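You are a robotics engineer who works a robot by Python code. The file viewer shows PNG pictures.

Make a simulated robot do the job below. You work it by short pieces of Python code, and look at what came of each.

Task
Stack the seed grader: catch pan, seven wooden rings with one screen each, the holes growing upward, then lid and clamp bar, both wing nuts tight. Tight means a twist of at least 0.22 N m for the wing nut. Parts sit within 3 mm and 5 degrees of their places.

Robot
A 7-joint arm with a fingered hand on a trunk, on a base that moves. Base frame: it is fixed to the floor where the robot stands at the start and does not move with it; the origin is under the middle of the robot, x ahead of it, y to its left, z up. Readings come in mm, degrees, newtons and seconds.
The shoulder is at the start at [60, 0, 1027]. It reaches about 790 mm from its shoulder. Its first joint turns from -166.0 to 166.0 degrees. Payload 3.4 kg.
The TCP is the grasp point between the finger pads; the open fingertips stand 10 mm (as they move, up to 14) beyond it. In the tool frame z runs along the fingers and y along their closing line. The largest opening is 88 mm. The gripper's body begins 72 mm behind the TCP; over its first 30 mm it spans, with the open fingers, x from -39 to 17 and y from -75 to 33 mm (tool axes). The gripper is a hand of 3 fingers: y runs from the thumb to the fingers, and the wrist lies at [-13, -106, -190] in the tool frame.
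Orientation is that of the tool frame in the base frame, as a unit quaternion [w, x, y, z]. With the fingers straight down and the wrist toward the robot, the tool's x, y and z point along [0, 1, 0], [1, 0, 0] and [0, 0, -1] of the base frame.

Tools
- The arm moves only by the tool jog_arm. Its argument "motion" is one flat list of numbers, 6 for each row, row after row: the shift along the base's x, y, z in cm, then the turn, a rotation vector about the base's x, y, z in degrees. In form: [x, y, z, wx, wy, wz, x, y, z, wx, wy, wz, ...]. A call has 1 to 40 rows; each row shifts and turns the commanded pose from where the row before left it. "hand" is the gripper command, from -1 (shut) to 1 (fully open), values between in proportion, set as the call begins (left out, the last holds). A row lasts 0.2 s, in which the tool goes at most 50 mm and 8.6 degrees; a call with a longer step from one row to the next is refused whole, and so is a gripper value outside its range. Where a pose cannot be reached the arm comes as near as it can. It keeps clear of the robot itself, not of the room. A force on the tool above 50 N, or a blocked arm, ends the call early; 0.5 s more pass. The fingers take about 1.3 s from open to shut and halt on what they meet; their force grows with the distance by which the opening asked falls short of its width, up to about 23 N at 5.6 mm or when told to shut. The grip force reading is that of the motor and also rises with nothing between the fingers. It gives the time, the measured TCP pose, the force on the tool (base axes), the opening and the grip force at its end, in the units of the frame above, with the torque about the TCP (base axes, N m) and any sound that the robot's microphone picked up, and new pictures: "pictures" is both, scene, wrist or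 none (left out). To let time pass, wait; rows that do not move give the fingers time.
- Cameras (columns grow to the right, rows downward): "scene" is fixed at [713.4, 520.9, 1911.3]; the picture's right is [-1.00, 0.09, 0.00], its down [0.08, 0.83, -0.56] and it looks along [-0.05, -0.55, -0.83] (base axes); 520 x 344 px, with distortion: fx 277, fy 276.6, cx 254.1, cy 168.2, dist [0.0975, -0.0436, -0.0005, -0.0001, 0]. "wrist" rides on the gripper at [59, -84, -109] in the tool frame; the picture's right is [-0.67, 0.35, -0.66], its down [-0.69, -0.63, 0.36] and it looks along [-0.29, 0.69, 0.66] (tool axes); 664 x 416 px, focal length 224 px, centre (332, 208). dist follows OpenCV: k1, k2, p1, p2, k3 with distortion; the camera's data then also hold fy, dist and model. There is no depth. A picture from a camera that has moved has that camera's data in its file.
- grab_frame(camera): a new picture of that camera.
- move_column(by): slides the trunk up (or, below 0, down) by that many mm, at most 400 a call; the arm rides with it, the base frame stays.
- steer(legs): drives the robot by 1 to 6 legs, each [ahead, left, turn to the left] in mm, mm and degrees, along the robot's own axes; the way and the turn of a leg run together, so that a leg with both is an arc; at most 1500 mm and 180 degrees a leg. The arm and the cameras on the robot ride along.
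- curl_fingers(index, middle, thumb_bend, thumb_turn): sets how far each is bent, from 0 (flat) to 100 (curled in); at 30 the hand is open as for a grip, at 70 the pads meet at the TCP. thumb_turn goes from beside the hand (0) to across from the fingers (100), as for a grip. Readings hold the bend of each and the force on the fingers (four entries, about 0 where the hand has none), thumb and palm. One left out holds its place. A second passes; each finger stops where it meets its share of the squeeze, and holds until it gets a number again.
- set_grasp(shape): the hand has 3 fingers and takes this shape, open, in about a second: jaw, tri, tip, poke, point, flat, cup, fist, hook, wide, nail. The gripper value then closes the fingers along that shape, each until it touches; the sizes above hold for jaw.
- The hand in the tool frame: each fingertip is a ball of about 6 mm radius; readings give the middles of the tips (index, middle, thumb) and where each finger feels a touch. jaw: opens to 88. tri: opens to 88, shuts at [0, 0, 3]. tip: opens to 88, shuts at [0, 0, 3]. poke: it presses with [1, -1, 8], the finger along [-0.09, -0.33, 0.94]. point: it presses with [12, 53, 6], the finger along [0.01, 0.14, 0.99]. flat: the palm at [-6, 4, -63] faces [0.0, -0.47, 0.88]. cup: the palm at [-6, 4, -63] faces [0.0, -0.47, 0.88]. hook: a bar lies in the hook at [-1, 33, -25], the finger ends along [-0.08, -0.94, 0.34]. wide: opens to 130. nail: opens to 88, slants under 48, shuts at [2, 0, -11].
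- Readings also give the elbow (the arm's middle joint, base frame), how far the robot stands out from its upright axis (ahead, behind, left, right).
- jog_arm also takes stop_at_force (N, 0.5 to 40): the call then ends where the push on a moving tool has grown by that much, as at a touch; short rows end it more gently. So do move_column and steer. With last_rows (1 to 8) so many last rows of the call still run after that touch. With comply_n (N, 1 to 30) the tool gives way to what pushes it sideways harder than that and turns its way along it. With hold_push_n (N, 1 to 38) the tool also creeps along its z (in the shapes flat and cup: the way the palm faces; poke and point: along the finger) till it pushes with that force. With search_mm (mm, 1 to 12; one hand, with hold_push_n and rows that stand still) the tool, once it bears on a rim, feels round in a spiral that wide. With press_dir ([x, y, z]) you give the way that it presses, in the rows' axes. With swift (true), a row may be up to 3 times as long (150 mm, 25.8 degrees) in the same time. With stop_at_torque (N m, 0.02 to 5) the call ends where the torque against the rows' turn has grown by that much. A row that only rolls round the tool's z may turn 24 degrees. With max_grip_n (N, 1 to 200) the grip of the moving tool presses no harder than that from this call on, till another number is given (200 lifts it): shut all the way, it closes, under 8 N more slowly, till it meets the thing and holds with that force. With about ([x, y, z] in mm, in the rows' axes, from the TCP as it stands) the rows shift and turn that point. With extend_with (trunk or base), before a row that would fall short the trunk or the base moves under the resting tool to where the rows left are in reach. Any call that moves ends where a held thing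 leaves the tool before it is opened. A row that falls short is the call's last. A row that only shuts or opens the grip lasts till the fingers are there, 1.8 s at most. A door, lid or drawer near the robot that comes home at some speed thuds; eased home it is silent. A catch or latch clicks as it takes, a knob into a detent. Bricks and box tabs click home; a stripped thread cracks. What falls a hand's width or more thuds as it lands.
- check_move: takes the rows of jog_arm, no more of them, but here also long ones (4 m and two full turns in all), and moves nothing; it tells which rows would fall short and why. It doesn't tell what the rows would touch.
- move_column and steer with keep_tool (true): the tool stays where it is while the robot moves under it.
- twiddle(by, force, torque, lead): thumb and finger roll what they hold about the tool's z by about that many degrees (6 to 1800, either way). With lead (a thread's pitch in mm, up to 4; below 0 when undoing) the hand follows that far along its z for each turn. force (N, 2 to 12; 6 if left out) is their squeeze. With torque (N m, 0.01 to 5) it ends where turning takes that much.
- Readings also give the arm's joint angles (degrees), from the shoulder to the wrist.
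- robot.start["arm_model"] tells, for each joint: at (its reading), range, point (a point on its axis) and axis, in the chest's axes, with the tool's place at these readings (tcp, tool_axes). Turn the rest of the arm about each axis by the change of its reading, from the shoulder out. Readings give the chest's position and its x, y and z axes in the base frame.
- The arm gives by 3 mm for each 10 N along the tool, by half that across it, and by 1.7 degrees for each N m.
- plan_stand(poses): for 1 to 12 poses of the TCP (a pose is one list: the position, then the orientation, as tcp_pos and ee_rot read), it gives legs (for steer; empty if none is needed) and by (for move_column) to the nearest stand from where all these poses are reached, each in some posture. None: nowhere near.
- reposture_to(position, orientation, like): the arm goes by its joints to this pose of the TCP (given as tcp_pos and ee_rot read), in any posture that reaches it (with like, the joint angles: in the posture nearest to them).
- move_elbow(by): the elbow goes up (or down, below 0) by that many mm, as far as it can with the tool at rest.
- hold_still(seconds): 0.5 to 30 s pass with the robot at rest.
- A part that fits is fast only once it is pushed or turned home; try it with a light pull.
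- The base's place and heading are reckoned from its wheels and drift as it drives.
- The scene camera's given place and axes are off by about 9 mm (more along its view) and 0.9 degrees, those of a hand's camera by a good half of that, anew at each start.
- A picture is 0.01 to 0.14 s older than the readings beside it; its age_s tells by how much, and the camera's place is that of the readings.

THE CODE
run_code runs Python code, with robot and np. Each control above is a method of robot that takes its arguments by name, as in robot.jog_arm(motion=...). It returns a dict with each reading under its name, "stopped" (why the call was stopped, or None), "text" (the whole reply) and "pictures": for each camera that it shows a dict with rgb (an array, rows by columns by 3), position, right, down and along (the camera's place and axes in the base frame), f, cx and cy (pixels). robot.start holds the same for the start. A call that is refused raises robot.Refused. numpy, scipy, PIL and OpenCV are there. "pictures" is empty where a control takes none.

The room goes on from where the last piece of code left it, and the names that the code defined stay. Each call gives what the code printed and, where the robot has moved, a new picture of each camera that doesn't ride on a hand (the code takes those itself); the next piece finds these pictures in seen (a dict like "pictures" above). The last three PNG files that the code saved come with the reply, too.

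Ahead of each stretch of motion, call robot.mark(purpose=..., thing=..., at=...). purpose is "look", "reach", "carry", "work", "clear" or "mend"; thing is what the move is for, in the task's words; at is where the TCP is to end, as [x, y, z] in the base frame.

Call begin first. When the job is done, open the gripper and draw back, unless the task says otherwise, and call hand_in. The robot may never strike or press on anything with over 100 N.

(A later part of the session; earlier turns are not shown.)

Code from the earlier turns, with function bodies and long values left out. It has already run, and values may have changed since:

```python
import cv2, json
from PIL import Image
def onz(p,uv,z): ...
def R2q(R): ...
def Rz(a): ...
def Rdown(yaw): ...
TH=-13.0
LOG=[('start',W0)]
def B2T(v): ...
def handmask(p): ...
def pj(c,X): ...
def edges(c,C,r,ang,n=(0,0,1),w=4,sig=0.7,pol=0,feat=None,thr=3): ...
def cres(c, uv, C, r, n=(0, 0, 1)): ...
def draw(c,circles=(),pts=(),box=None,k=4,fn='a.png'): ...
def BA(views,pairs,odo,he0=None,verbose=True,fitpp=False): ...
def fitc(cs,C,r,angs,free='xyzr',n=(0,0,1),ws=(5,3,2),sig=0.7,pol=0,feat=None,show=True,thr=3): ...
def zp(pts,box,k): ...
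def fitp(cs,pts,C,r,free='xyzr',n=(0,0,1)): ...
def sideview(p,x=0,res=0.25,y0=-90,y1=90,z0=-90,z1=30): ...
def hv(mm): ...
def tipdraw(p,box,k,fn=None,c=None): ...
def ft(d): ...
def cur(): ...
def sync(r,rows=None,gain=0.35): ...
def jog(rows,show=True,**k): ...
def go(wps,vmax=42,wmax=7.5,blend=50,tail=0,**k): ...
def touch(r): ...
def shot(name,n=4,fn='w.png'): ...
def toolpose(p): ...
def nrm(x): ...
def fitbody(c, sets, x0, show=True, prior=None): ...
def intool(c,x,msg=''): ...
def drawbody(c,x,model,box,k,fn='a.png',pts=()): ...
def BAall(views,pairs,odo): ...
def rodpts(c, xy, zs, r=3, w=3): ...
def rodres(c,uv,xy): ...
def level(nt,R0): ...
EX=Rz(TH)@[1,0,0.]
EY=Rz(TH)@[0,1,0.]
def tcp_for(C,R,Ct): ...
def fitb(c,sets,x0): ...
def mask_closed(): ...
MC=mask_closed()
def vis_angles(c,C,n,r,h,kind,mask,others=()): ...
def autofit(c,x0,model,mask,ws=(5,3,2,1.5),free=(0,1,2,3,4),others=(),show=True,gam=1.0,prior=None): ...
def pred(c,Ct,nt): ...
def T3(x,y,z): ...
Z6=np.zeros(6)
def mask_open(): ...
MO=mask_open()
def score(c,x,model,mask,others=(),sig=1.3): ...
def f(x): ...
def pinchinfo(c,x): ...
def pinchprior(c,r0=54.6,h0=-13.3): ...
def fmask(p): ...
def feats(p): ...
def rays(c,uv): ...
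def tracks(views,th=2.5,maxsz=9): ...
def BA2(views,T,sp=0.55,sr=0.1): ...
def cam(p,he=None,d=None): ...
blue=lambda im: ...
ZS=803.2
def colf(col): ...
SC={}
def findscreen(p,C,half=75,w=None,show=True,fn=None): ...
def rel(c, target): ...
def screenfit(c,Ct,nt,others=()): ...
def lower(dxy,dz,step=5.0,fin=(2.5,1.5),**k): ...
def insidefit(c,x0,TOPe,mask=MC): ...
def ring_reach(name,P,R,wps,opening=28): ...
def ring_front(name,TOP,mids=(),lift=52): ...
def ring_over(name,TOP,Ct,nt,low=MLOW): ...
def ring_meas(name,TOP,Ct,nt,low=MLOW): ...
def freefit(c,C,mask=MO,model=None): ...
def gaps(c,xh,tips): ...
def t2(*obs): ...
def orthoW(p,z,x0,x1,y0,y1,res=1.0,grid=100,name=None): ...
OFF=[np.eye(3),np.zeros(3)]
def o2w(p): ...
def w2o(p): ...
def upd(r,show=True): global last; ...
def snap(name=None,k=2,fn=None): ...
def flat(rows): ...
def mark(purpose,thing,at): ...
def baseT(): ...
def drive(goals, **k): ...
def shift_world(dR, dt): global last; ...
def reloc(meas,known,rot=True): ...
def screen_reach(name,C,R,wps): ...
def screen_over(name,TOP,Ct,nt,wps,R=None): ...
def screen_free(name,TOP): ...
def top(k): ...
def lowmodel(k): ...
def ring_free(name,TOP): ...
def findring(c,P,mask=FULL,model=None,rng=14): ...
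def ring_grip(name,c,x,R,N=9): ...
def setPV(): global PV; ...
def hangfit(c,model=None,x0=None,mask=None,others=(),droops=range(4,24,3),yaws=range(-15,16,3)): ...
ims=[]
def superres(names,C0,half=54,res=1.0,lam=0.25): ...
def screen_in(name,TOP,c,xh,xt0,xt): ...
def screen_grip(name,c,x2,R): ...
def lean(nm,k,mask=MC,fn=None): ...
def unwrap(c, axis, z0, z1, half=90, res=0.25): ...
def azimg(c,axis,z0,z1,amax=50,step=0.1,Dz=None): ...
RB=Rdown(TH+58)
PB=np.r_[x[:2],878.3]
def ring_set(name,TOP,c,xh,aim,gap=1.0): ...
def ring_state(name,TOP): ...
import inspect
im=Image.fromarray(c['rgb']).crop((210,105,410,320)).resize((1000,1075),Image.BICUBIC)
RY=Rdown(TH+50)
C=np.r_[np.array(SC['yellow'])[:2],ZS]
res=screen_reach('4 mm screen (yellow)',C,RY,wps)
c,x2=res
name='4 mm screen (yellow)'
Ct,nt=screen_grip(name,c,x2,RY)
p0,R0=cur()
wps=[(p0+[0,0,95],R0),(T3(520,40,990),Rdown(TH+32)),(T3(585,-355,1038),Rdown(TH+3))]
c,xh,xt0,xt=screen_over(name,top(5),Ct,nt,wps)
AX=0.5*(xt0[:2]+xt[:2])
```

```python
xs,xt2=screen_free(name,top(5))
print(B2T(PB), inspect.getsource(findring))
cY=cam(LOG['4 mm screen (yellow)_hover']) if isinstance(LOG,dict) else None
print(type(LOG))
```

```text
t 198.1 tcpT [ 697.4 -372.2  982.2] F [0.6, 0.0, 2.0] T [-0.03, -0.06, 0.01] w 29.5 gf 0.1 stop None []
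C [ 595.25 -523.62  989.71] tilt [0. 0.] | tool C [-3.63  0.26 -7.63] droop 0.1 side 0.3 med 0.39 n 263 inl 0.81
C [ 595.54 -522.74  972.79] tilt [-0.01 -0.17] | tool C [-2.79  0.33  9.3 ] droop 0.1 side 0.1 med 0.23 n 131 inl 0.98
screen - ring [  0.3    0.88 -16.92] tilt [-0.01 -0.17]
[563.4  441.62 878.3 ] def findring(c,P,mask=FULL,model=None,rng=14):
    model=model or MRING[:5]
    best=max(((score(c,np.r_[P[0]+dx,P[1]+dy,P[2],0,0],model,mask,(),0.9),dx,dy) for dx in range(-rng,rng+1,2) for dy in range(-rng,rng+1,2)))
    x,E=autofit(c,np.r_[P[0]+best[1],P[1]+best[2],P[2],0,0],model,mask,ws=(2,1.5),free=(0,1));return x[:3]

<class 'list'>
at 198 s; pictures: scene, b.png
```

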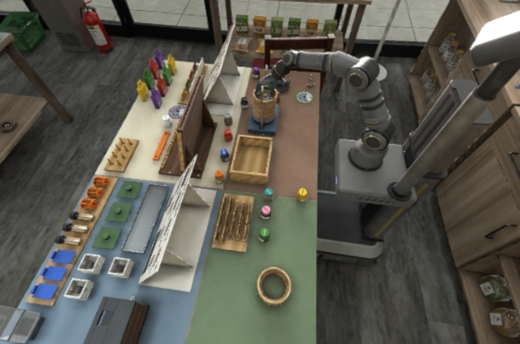

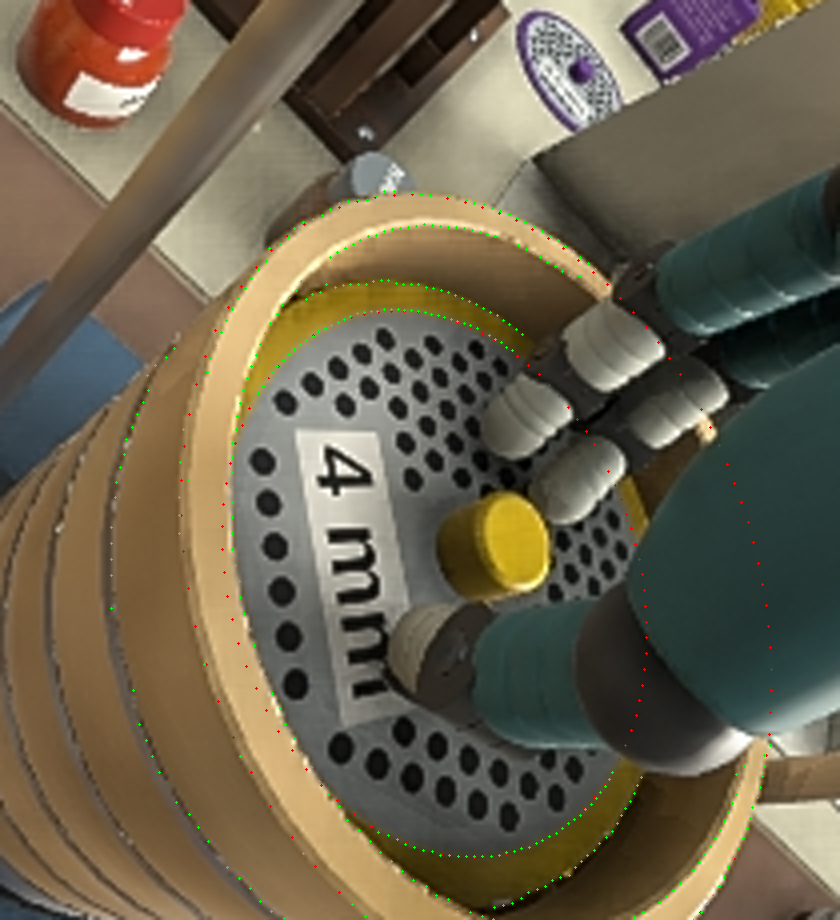

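```python
cY=cam([q for q in LOG if q.get('name')=='4 mm screen (yellow)_hover'][-1]) if 'name' in LOG[-1] else None
P=np.r_[PB[:2],854.3]
if cY is not None:
    P2=findring(cY,P,MO);print(B2T(P2))
p0,R0=cur()
name='wooden ring 6'
wps=[(p0+[0,0,48],R0),(T3(590,-360,1035),Rdown(TH+3)),(T3(520,80,985),Rdown(TH+38))]
res=ring_reach(name,P,RB,wps);print(B2T(res[1][:3]))
Image.fromarray(res[0]['rgb']).resize((1328,832),Image.BICUBIC).save('w.png')
```

```text
25 rows: every row is in reach
fingertips at the last pose, as now bent (base frame): [[619.0, 283.0, 841.0], [628.0, 272.0, 841.0], [592.0, 248.0, 843.0]]
t 204.2 tcpT [531.6 396.  888.4] F [-0.2, -0.3, 0.2] T [-0.02, 0.01, -0.01] w 26.5 gf 0.1 stop None []
  err [-0.92  0.21 -1.9 ] [-0.11  0.04 -0.03] joints [-38.6, 56.0, 38.5, 62.5, -49.0, 36.7, 25.9] chest z 1026.9
C [649.68 303.08 854.3 ] tilt [0. 0.] | tool C [-4.24 55.88 34.8 ] droop 0.0 side 0.1 med 0.43 n 285 inl 0.78
C [649.85 303.27 854.07] tilt [0. 0.] | tool C [-4.23 56.13 35.03] droop 0.0 side 0.1 med 0.42 n 287 inl 0.78
[564.98 441.68 854.07]
at 204 s; pictures: scene, a.png, w.png
```

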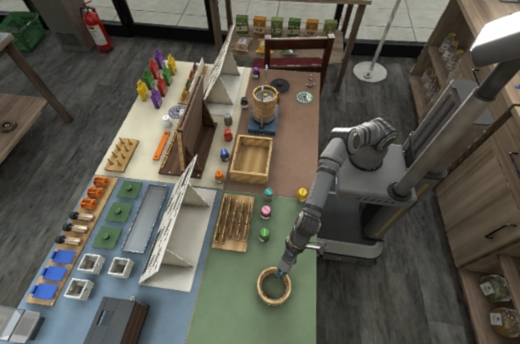

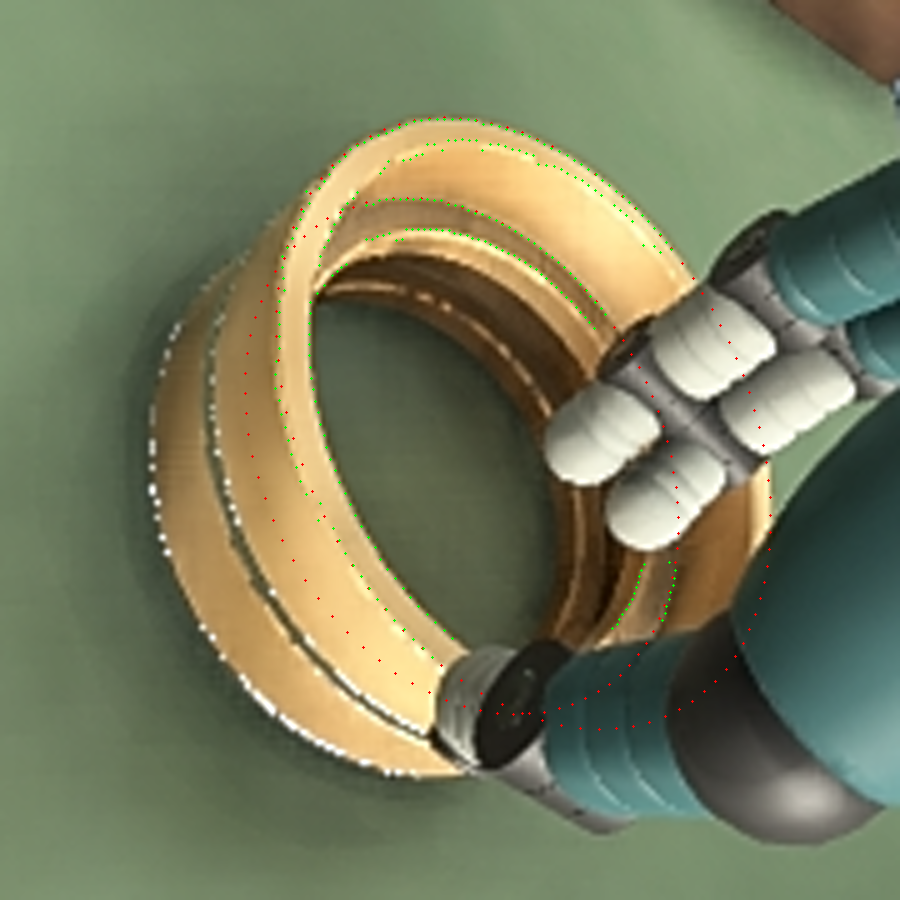

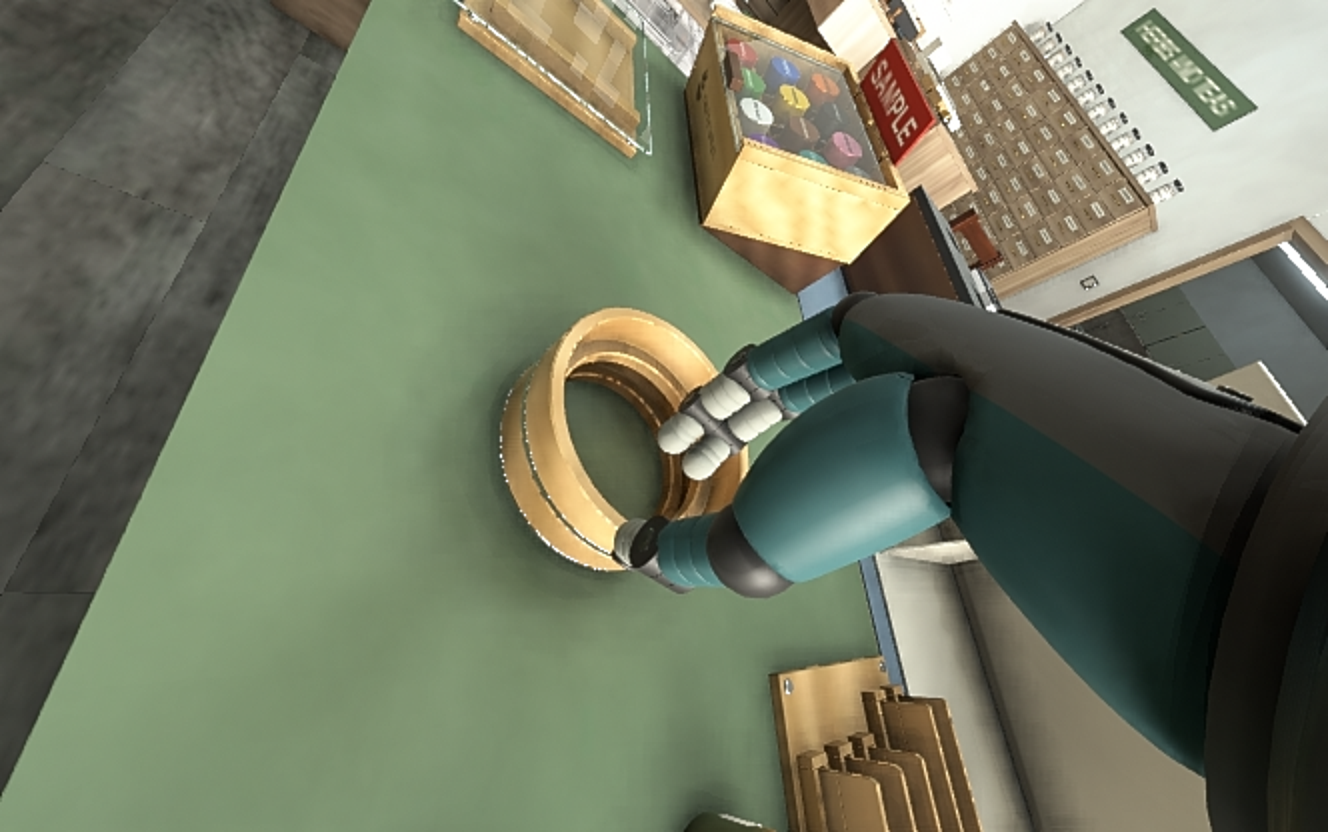

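```python
c,x=res
r=ring_grip(name,c,x,RB)
assert min(r['finger forces'][k] for k in (0,1,4))>0.5
Ct,nt=ring_front(name,top(5),mids=[(T3(530,100,1010),Rdown(TH+40))],lift=66)
```

```text
t 205.5 tcpT [535.  396.5 844.6] F [0.5, -0.2, -0.2] T [0.0, 0.03, 0.01] w 26.5 gf 0.0 stop None []
  err [ 0.44  0.59 -1.01] [-0.11  0.04 -0.03] joints [-39.8, 59.8, 35.1, 62.9, -50.8, 31.7, 28.0] chest z 1026.9
t 207.2 tcpT [535.1 396.5 844.7] F [0.3, 0.8, 1.2] T [-0.01, -0.02, -0.03] w 1.1 gf 9.7 stop None []
{'bend': [70.0, 70.0, 68.0, 100.0], 'finger forces': [6.3, 2.7, 0.0, 0.0, 8.6, 0.0], 'fingertips': [[6.6, 5.5, 4.5], [-9.4, 5.7, 2.6], [0.9, -8.7, 2.0]], 'touch': [[7.7, 1.9, 4.4], [-10.1, 2.6, 3.3], [0.1, -5.1, 2.3]]}
t 213.8 tcpT [ 564.5 -375.7 1052.7] F [-1.1, -0.1, 0.5] T [0.0, 0.03, -0.01] w 1.3 gf 8.5 stop None []
  err [ 1.48 -0.25 -0.3 ] [ 0.16 -0.02  0.25] joints [36.8, -0.5, -8.1, 105.0, 32.6, 52.4, -60.3] chest z 1026.8
{'bend': [70.0, 70.0, 68.0, 100.0], 'finger forces': [6.1, 3.3, 0.1, 0.1, 9.2, 0.1], 'fingertips': [[4.0, 4.5, 4.0], [-9.4, 5.7, 2.6], [1.3, -7.4, 1.7]], 'touch': [[4.9, 2.3, 2.3], [-10.0, 1.9, 2.1], [0.5, -3.6, 3.4]]}
scores [51.3, 51.3, 51.3, 51.3, 51.3] pinch [ 54.79 -12.56]
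C [ 517.46 -507.87 1050.67] tilt [12.25 -2.51] | tool C [-2.62 54.98  2.26] droop 12.5 side 0.4
at 214 s; pictures: scene, b.png
```

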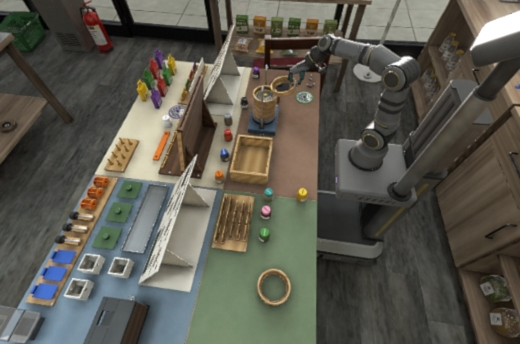

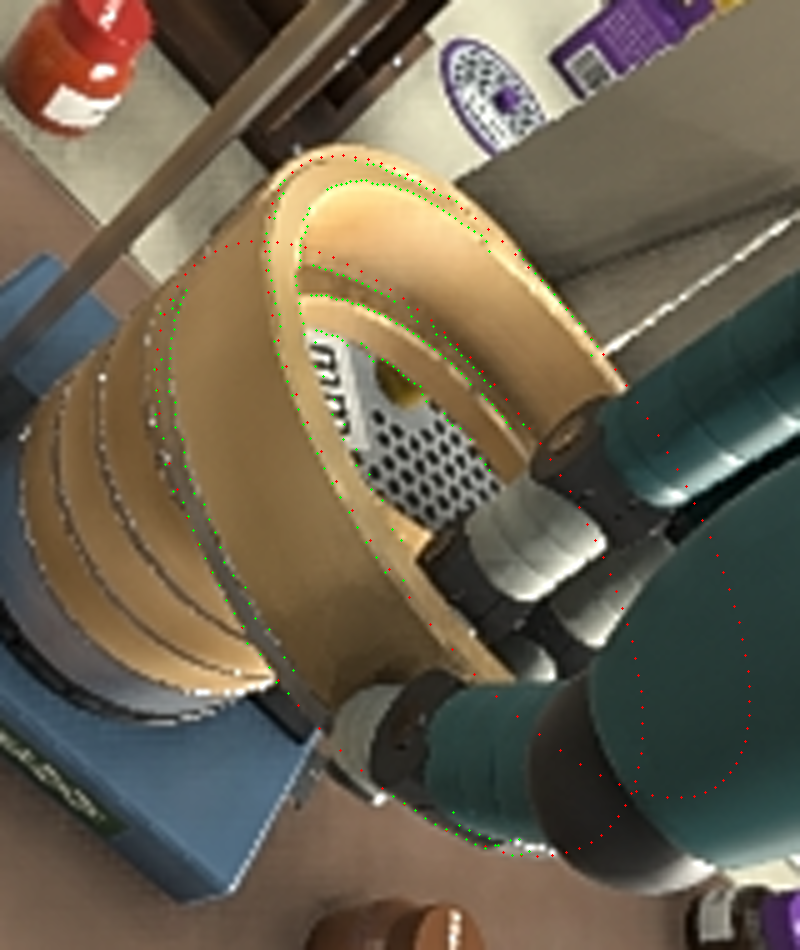

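```python
c,xh,xt0,xt=ring_over(name,top(5),Ct,nt,lowmodel(5)[:3])
print(B2T(AX),B2T(xt0[:3]),B2T(xt[:3]),B2T(xh[:3]))
```

```text
t 215.4 tcpT [ 642.9 -372.7 1015.8] F [0.5, -0.1, -0.5] T [0.02, 0.05, 0.0] w 1.6 gf 8.7 stop None []
  err [-0.77  0.55 -0.55] [0.19 0.07 0.19] joints [34.6, 9.1, -6.1, 106.0, 56.4, 38.0, -78.2] chest z 1026.8
{'bend': [70.0, 70.0, 68.0, 100.0], 'finger forces': [6.3, 3.3, 0.0, 0.0, 9.4, 0.0], 'fingertips': [[4.0, 4.5, 4.0], [-9.9, 5.7, 3.1], [0.4, -8.1, 1.9]], 'touch': [[5.0, 1.4, 3.1], [-10.8, 2.5, 2.0], [0.3, -4.0, 2.9]]}
scores [58.9] pinch [ 54.86 -12.62]
scores [58.9, 58.9, 58.9, 58.9, 58.9] pinch [ 54.86 -12.63]
C [ 595.17 -522.43 1025.27] tilt [0.32 0.24] | tool C [-2.24 54.83  2.55] droop 12.7 side 0.9 
C [ 597.92 -523.73  990.  ] tilt [0. 0.] | tool C [-3.22 50.14 37.62] droop 12.4 side 0.6 med 0.21 n 113 inl 0.87
C [ 597.65 -523.52  990.36] tilt [0. 0.] | tool C [-3.08 49.92 37.2 ] droop 12.4 side 0.6 med 0.22 n 110 inl 0.91
spigot [ 595.03 -522.54  999.27] target [ 597.92 -523.73  990.  ] [ 597.65 -523.52  990.36]
[ 697.96 -375.75] [ 700.41 -375.8   990.  ] [ 700.1  -375.66  990.36] [ 697.44 -375.15 1025.27]
at 215 s; pictures: scene, a.png
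```

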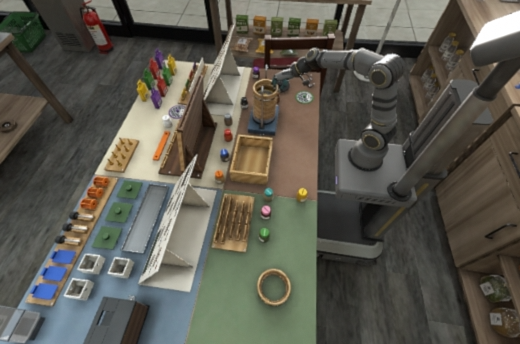

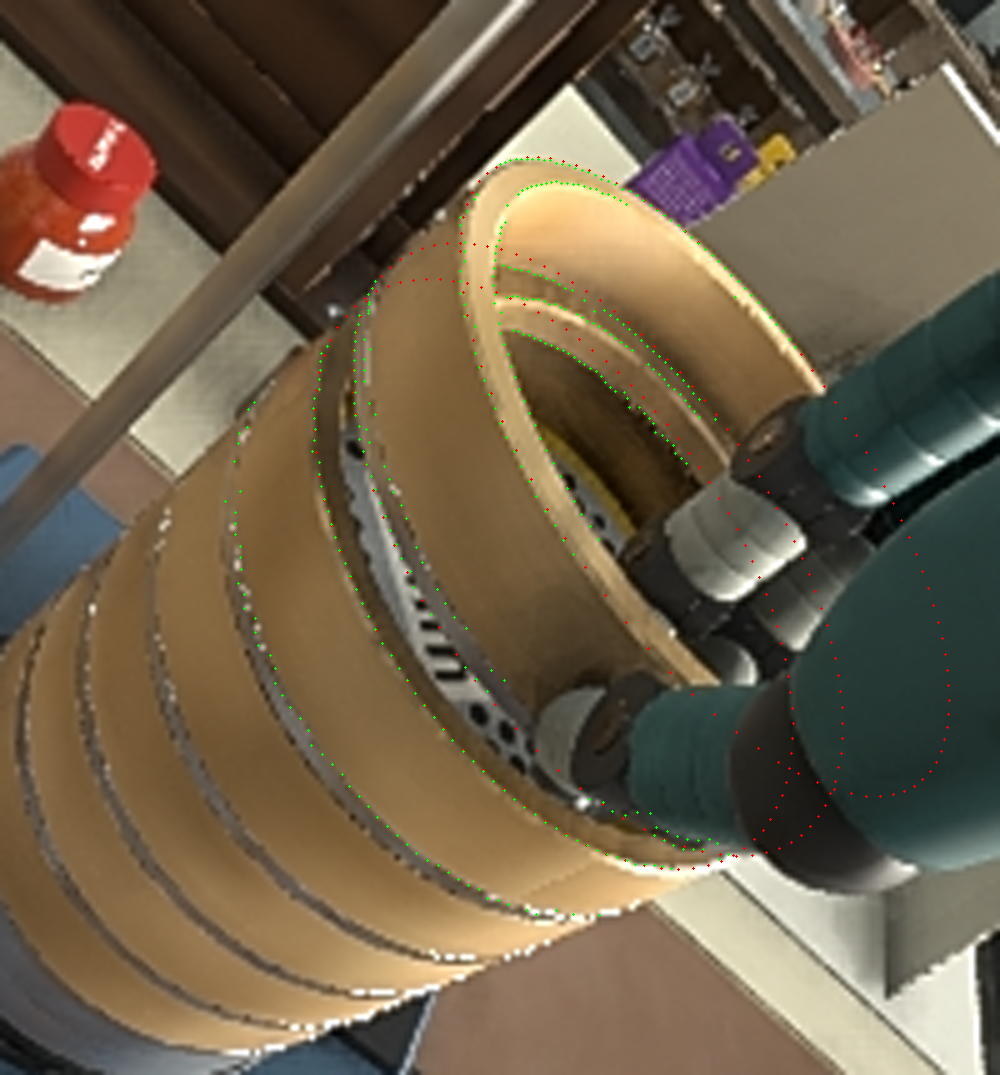

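```python
c,xh,gp=ring_set(name,top(5),c,xh,AX+0.3*EX[:2])
```

```text
C [ 595.17 -522.43 1025.27] tilt [0.32 0.24] | tool C [-2.24 54.83  2.55] droop 12.7 side 0.9 
shift [ 0.94 -0.46] 10.267065436627718
t 216.9 tcpT [ 645.  -373.8 1006. ] F [-0.5, 0.3, -0.5] T [0.01, 0.03, 0.01] w 1.6 gf 8.8 stop None []
{'bend': [70.0, 70.0, 68.0, 100.0], 'finger forces': [6.2, 3.1, 0.1, 0.0, 9.1, 0.0], 'fingertips': [[4.0, 4.5, 4.0], [-9.9, 5.7, 3.1], [0.4, -8.1, 1.9]], 'touch': [[5.5, 1.8, 3.3], [-10.6, 2.2, 2.1], [0.5, -4.3, 3.5]]}
scores [61.1, 61.0, 61.0, 56.0, 54.5] pinch [ 54.86 -12.46]
C [ 595.67 -523.52 1017.1 ] tilt [-1.7   0.52] | tool C [-2.31 54.76  0.8 ] droop 10.7 side 0.8 
spigot - lower band (table frame) [0.53 0.68 1.11] gaps far,left,near,right [4.9, 3.0, 1.3, 3.2]
at 217 s; pictures: scene, a.png
```

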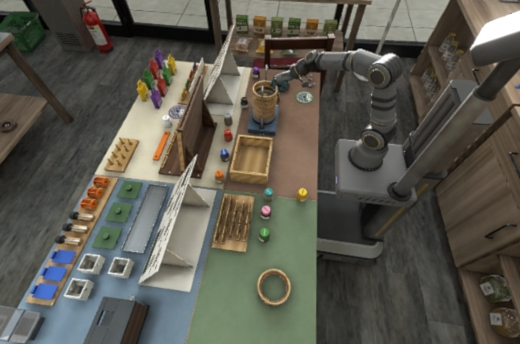

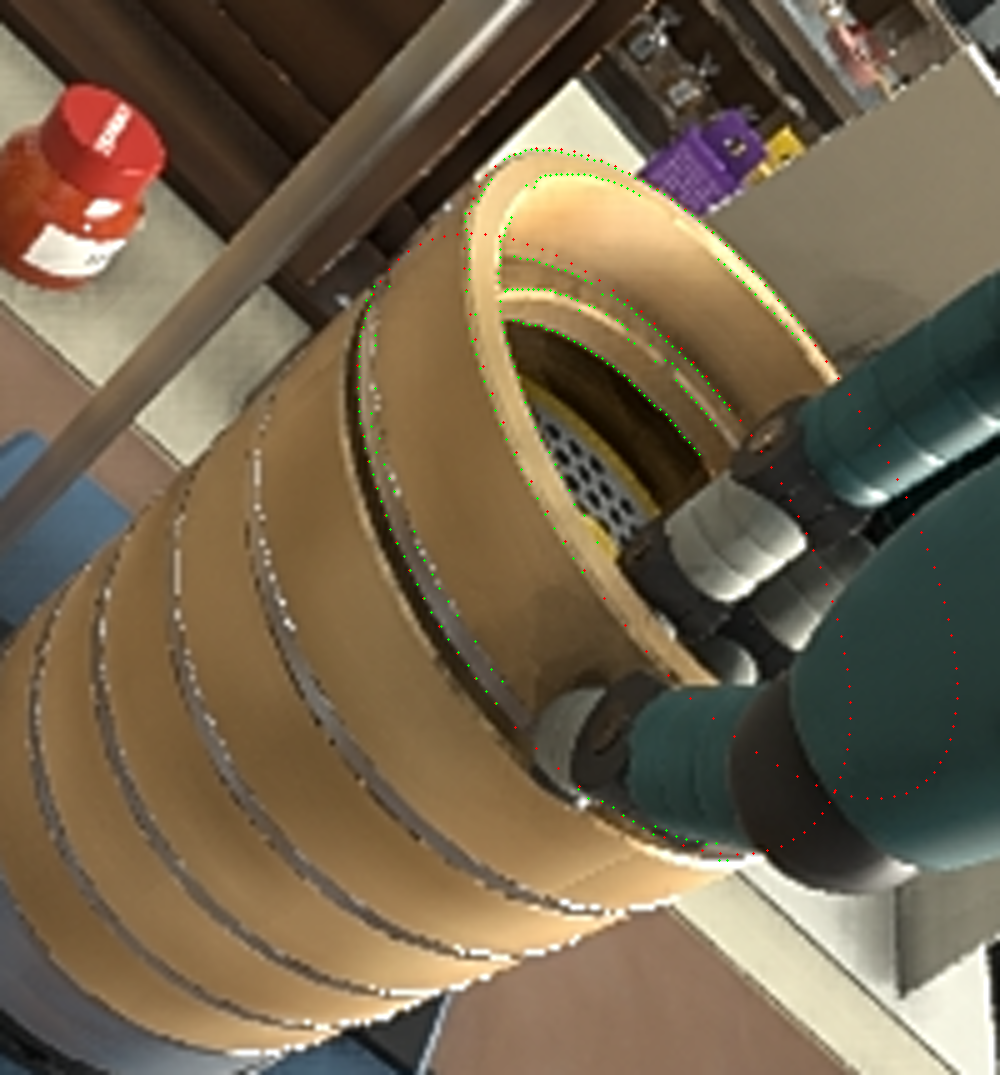

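```python
d=-1.1*EX-0.3*EY
r=jog([np.r_[d[:2]/10,0,0,0,0],Z6]);
c,xh,gp=ring_state(name,top(5))
```

```text
t 217.4 tcpT [ 644.2 -375.2 1005.3] F [-0.5, 0.6, -0.5] T [-0.01, -0.01, -0.01] w 1.6 gf 9.6 stop None []
scores [59.8, 59.8, 59.8, 59.8, 48.3] pinch [ 54.68 -11.81]
C [ 594.87 -523.84 1016.75] tilt [-1.77  0.58] | tool C [-1.75 54.71  1.08] droop 10.7 side 0.8 
spigot - lower band (table frame) [ 1.43 -0.47  0.76] gaps far,left,near,right [4.6, 2.6, 0.9, 2.9]
at 217 s; pictures: scene, a.png
```

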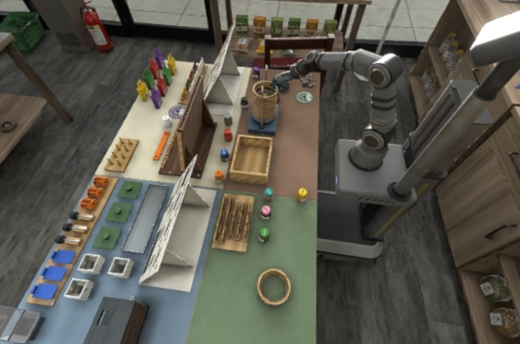

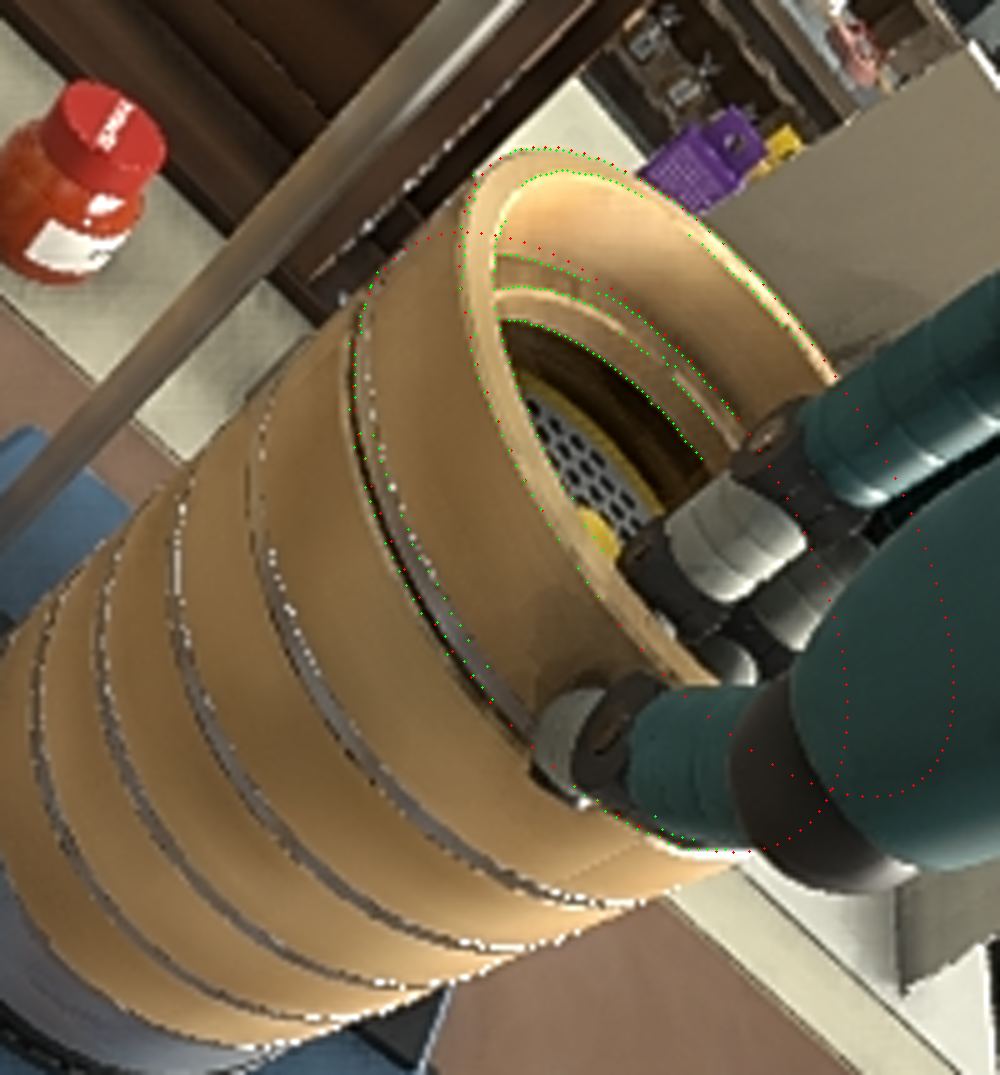

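```python
print([ (i,q.get('name')) for i,q in list(enumerate(LOG))[-6:]], LOG[-1].keys())
for q in LOG[-3:]:
    c_=cam(q);o=[]
    for k in (5,4,3,2,1):
        x_,E_=autofit(c_,np.r_[top(k),0,0],[(58,-21.2,'out')],MC,ws=(3,2,1.5),free=(0,1),show=False);o.append(B2T(x_[:2]).round(1).tolist())
    print(B2T(c_['tcp']).round(1),o)
ims=[Image.fromarray(q['rgb']).crop((230,130,390,320)).resize((640,760),Image.BICUBIC) for q in LOG[-2:]]
im=Image.new('RGB',(1280,760));im.paste(ims[0],(0,0));im.paste(ims[1],(640,0));im.save('b.png')
```

```text
Traceback (most recent call last):
  File "code97", line 1, in <module>
    print([ (i,q.get('name')) for i,q in list(enumerate(LOG))[-6:]], LOG[-1].keys())
               ^^^^^
AttributeError: 'tuple' object has no attribute 'get'
at 217 s; pictures: none, as the robot has not moved
```

```python
print([(q[0]) for q in LOG[-6:]], [type(a) for a in LOG[-1]])
def pic(name=None,i=-1):
    L=[q for q in LOG if name is None or q[0]==name];return L[i][1]
for j in (-3,-2,-1):
    q=pic(None,j);c_=cam(q);o=[]
    for k in (5,4,3,2,1):
        x_,E_=autofit(c_,np.r_[top(k),0,0],[(58,-21.2,'out')],MC,ws=(3,2,1.5),free=(0,1),show=False);o.append(B2T(x_[:2]).round(1).tolist())
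    print(B2T(c_['tcp']).round(1),o)
ims=[Image.fromarray(pic(None,j)['rgb']).crop((230,130,390,320)).resize((640,760),Image.BICUBIC) for j in (-2,-1)]
im=Image.new('RGB',(1280,760));im.paste(ims[0],(0,0));im.paste(ims[1],(640,0));im.save('b.png')
```

```text
['4 mm screen (yellow)_free', 'wooden ring 6_hover', 'wooden ring 6_front', 'wooden ring 6_over', 'wooden ring 6_set', 'wooden ring 6_set'] [<class 'str'>, <class 'dict'>]
[ 643.3 -372.9 1016. ] [[697.6, -375.0], [698.8, -376.4], [699.7, -376.7], [701.9, -376.4], [696.3, -377.2]]
[ 644.5 -373.8 1006. ] [[698.4, -376.8], [697.2, -377.4], [698.1, -377.0], [700.1, -376.5], [700.9, -375.8]]
[ 643.8 -374.8 1005.9] [[696.9, -376.2], [697.5, -377.5], [698.5, -377.7], [699.7, -377.6], [701.4, -376.3]]
at 217 s; pictures: b.png
```

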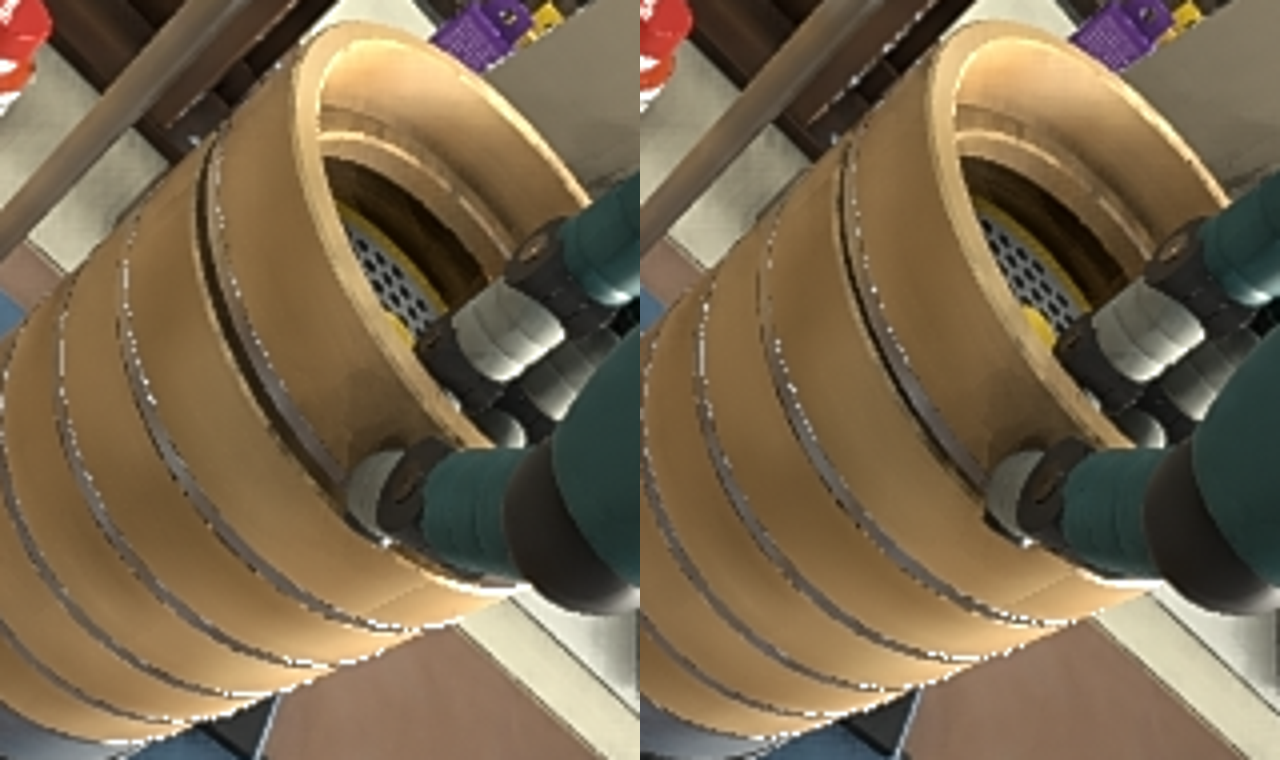

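```python
d=-0.7*EX
r=jog([np.r_[d[:2]/10,0,0,0,0]])
c,xh=ring_free(name,top(5))
```

```text
t 217.7 tcpT [ 643.1 -374.5 1005.8] F [0.2, 0.3, -0.3] T [0.01, 0.02, 0.01] w 1.6 gf 9.4 stop None []
t 219.3 tcpT [ 643.  -374.5 1006. ] F [0.0, -0.2, -0.3] T [0.01, 0.01, -0.03] w 25.9 gf 0.1 stop None []
[57.2, 57.1, 57.1, 57.1]
C [ 595.77 -523.34 1013.55] tilt [0.18 0.22] | tool C [-1.26 55.43  4.68] droop 12.6 side 0.9 
upper - axis [-2.99 -0.42 23.55] tilt [0.18 0.22]
at 219 s; pictures: scene, a.png
```

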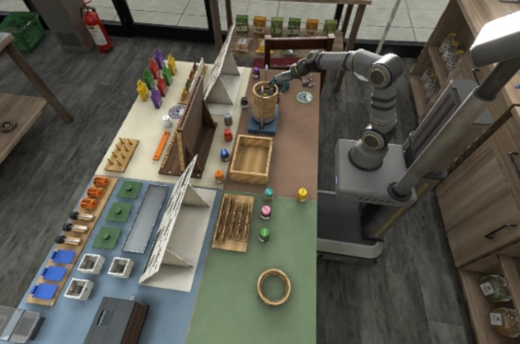

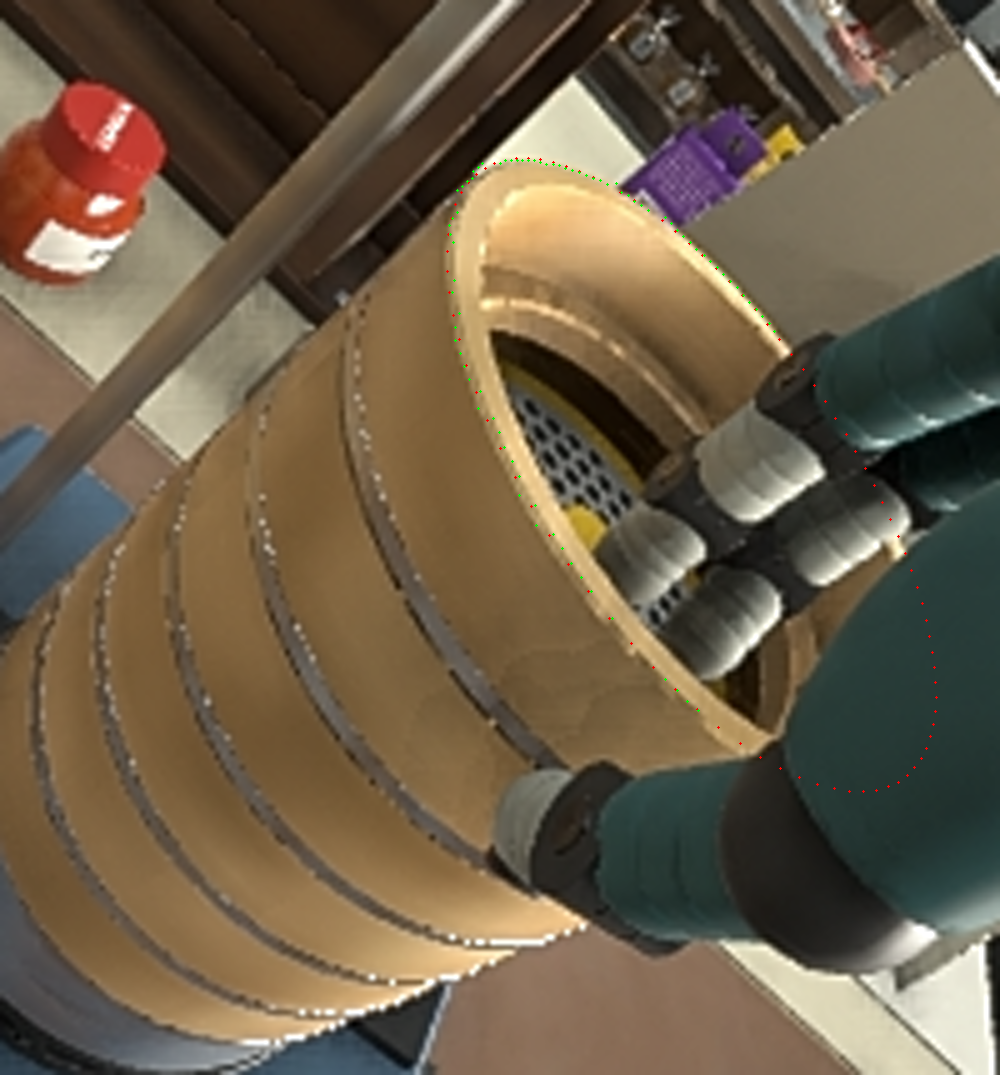

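```python
def w2o(p): return OFF[0].T@(np.array(p,float)-OFF[1])
def pstand(poses):
    r=robot.plan_stand(poses=[list(map(float,np.r_[w2o(p),R2q(OFF[0].T@R)])) for p,R in poses])
    legs=r.get('legs');b=baseT().copy()
    if legs:
        for a,l,t in legs:
            th=np.radians(t);k=1 if abs(th)<1e-6 else np.sin(th/2)/(th/2)
            b[:2]+=Rz(b[2]+t/2)[:2,:2]@np.array([a,l])*k;b[2]+=t
    return r['text'],b
print(pstand([(T3(1170,-375,815),Rdown(TH+180))]))
print(pstand([(T3(1180,-140,815),Rdown(TH+180))]))
for y in (600,800,900,1000,1100,1200):
    print(y,pstand([(T3(950,y,850),Rdown(TH-90))]))
print([ (i,q[0]) for i,q in enumerate(LOG)])
```

```text
('legs: [[900.0, -675.0, 0.0], [0.0, 0.0, 90.0]]\nby: -200.0', array([1059.16, -826.6 ,   90.  ]))
('legs: None\nby: None', array([ 159.16, -151.6 ,    0.  ]))
600 ('legs: [[300.0, 750.0, 0.0], [0.0, 0.0, 15.0]]\nby: -200.0', array([459.16, 598.4 ,  15.  ]))
800 ('legs: [[675.0, 1200.0, 0.0], [0.0, 0.0, -15.0]]\nby: -200.0', array([ 834.16, 1048.4 ,  -15.  ]))
900 ('legs: [[675.0, 1200.0, 0.0], [0.0, 0.0, -15.0]]\nby: -300.0', array([ 834.16, 1048.4 ,  -15.  ]))
1000 ('legs: [[675.0, 1200.0, 0.0], [0.0, 0.0, -15.0]]\nby: -300.0', array([ 834.16, 1048.4 ,  -15.  ]))
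1100 ('legs: [[600.0, 1200.0, 0.0], [0.0, 0.0, -30.0]]\nby: -200.0', array([ 759.16, 1048.4 ,  -30.  ]))
1200 ('legs: [[675.0, 1200.0, 0.0], [0.0, 0.0, -15.0]]\nby: -200.0', array([ 834.16, 1048.4 ,  -15.  ]))
[(0, 'start'), (1, 'S1'), (2, 'pan_hover1'), (3, 'pan_hover2'), (4, 'pan_touch'), (5, 'pan_grip'), (6, 'pan_carry'), (7, 'pan_hover_seat'), (8, 'pan_hover_seat2'), (9, 'pan_set'), (10, 'ringA_hover'), (11, 'ring1_front'), (12, 'ring1_hover'), (13, 'ring1_set'), (14, 'ring1_set2'), (15, 'ring1_free'), (16, 'teal_hover'), (17, 'teal_grip'), (18, 'teal_over'), (19, 'teal_in'), (20, 'wooden ring 2_hover'), (21, 'wooden ring 2_front'), (22, 'wooden ring 2_over'), (23, 'wooden ring 2_set'), (24, 'wooden ring 2_free'), (25, 'ring2_nudged'), (26, 'S2'), (27, '1.5 mm screen_hover'), (28, '1.5 mm screen_grip'), (29, '1.5 mm screen_over'), (30, '1.5 mm screen_in'), (31, '1.5 mm screen_free'), (32, 'wooden ring 3_hover'), (33, 'wooden ring 3_front'), (34, 'wooden ring 3_over'), (35, 'wooden ring 3_over'), (36, 'wooden ring 3_set'), (37, 'wooden ring 3_free'), (38, 'S3'), (39, '2 mm screen_hover'), (40, '2 mm screen_grip'), (41, 'S1b'), (42, '2 mm screen_over'), (43, '2 mm screen_in'), (44, '2 mm screen_free'), (45, 'wooden ring 4_hover'), (46, 'wooden ring 4_front'), (47, 'wooden ring 4_over'), (48, 'wooden ring 4_set'), (49, 'wooden ring 4_set'), (50, 'wooden ring 4_free'), (51, '3 mm screen_hover'), (52, '3 mm screen_grip'), (53, '3 mm screen_over'), (54, '3 mm screen_in'), (55, '3 mm screen_free'), (56, 'wooden ring 5_hover'), (57, 'wooden ring 5_front'), (58, 'wooden ring 5_over'), (59, 'wooden ring 5_set'), (60, 'wooden ring 5_set'), (61, 'r5_now'), (62, 'wooden ring 5_set'), (63, 'wooden ring 5_free'), (64, '4 mm screen (yellow)_hover'), (65, '4 mm screen (yellow)_grip'),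 (66, '4 mm screen (yellow)_over'), (67, '4 mm screen (yellow)_in'), (68, '4 mm screen (yellow)_free'), (69, 'wooden ring 6_hover'), (70, 'wooden ring 6_front'), (71, 'wooden ring 6_over'), (72, 'wooden ring 6_set'), (73, 'wooden ring 6_set'), (74, 'wooden ring 6_free')]
at 219 s; pictures: scene
```

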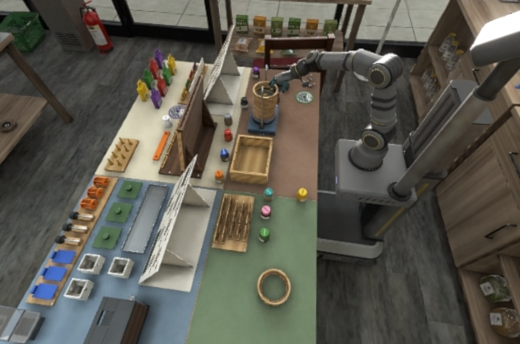

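```python
q=pic('wooden ring 6_hover');c_=cam(q)
for uv in [(175,26),(135,3),(186,0),(160,20)]:
    print(uv,'floor',B2T(onz(c_,np.array([uv],float),0)[0]).round(),'table',B2T(onz(c_,np.array([uv],float),800)[0]).round())
def upright(q,yawT,pitch=-20,f=330,w=1100,h=760):
    c=cam(q);a=np.radians(yawT+TH);pt=np.radians(pitch)
    al=np.array([np.cos(a)*np.cos(pt),np.sin(a)*np.cos(pt),np.sin(pt)]);rt=np.array([np.sin(a),-np.cos(a),0]);dn=np.cross(al,rt)
    U,Vv=np.meshgrid(np.arange(w)-w/2,np.arange(h)-h/2);D=al+U[...,None]/f*rt+Vv[...,None]/f*dn
    X=c['position']+1000*D;uv=pj(c,X);bad=(D@c['along'])<0.05;uv[bad]=-100
    return cv2.remap(c['rgb'],uv[...,0].astype('f4'),uv[...,1].astype('f4'),cv2.INTER_CUBIC)
Image.fromarray(upright(q,70,-25,400)).save('a.png')
Image.fromarray(upright(pic('3 mm screen_hover'),70,-25,400)).save('b.png')
Image.fromarray(upright(pic('4 mm screen (yellow)_hover'),60,-25,400)).save('c.png')
```

```text
(175, 26) floor [ 304. 1785.    0.] table [413. 627. 800.]
(135, 3) floor [ 143. 1768.    0.] table [383. 624. 800.]
(186, 0) floor [ 300. 2058.    0.] table [413. 679. 800.]
(160, 20) floor [ 244. 1759.    0.] table [402. 622. 800.]
at 219 s; pictures: a.png, b.png, c.png
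```

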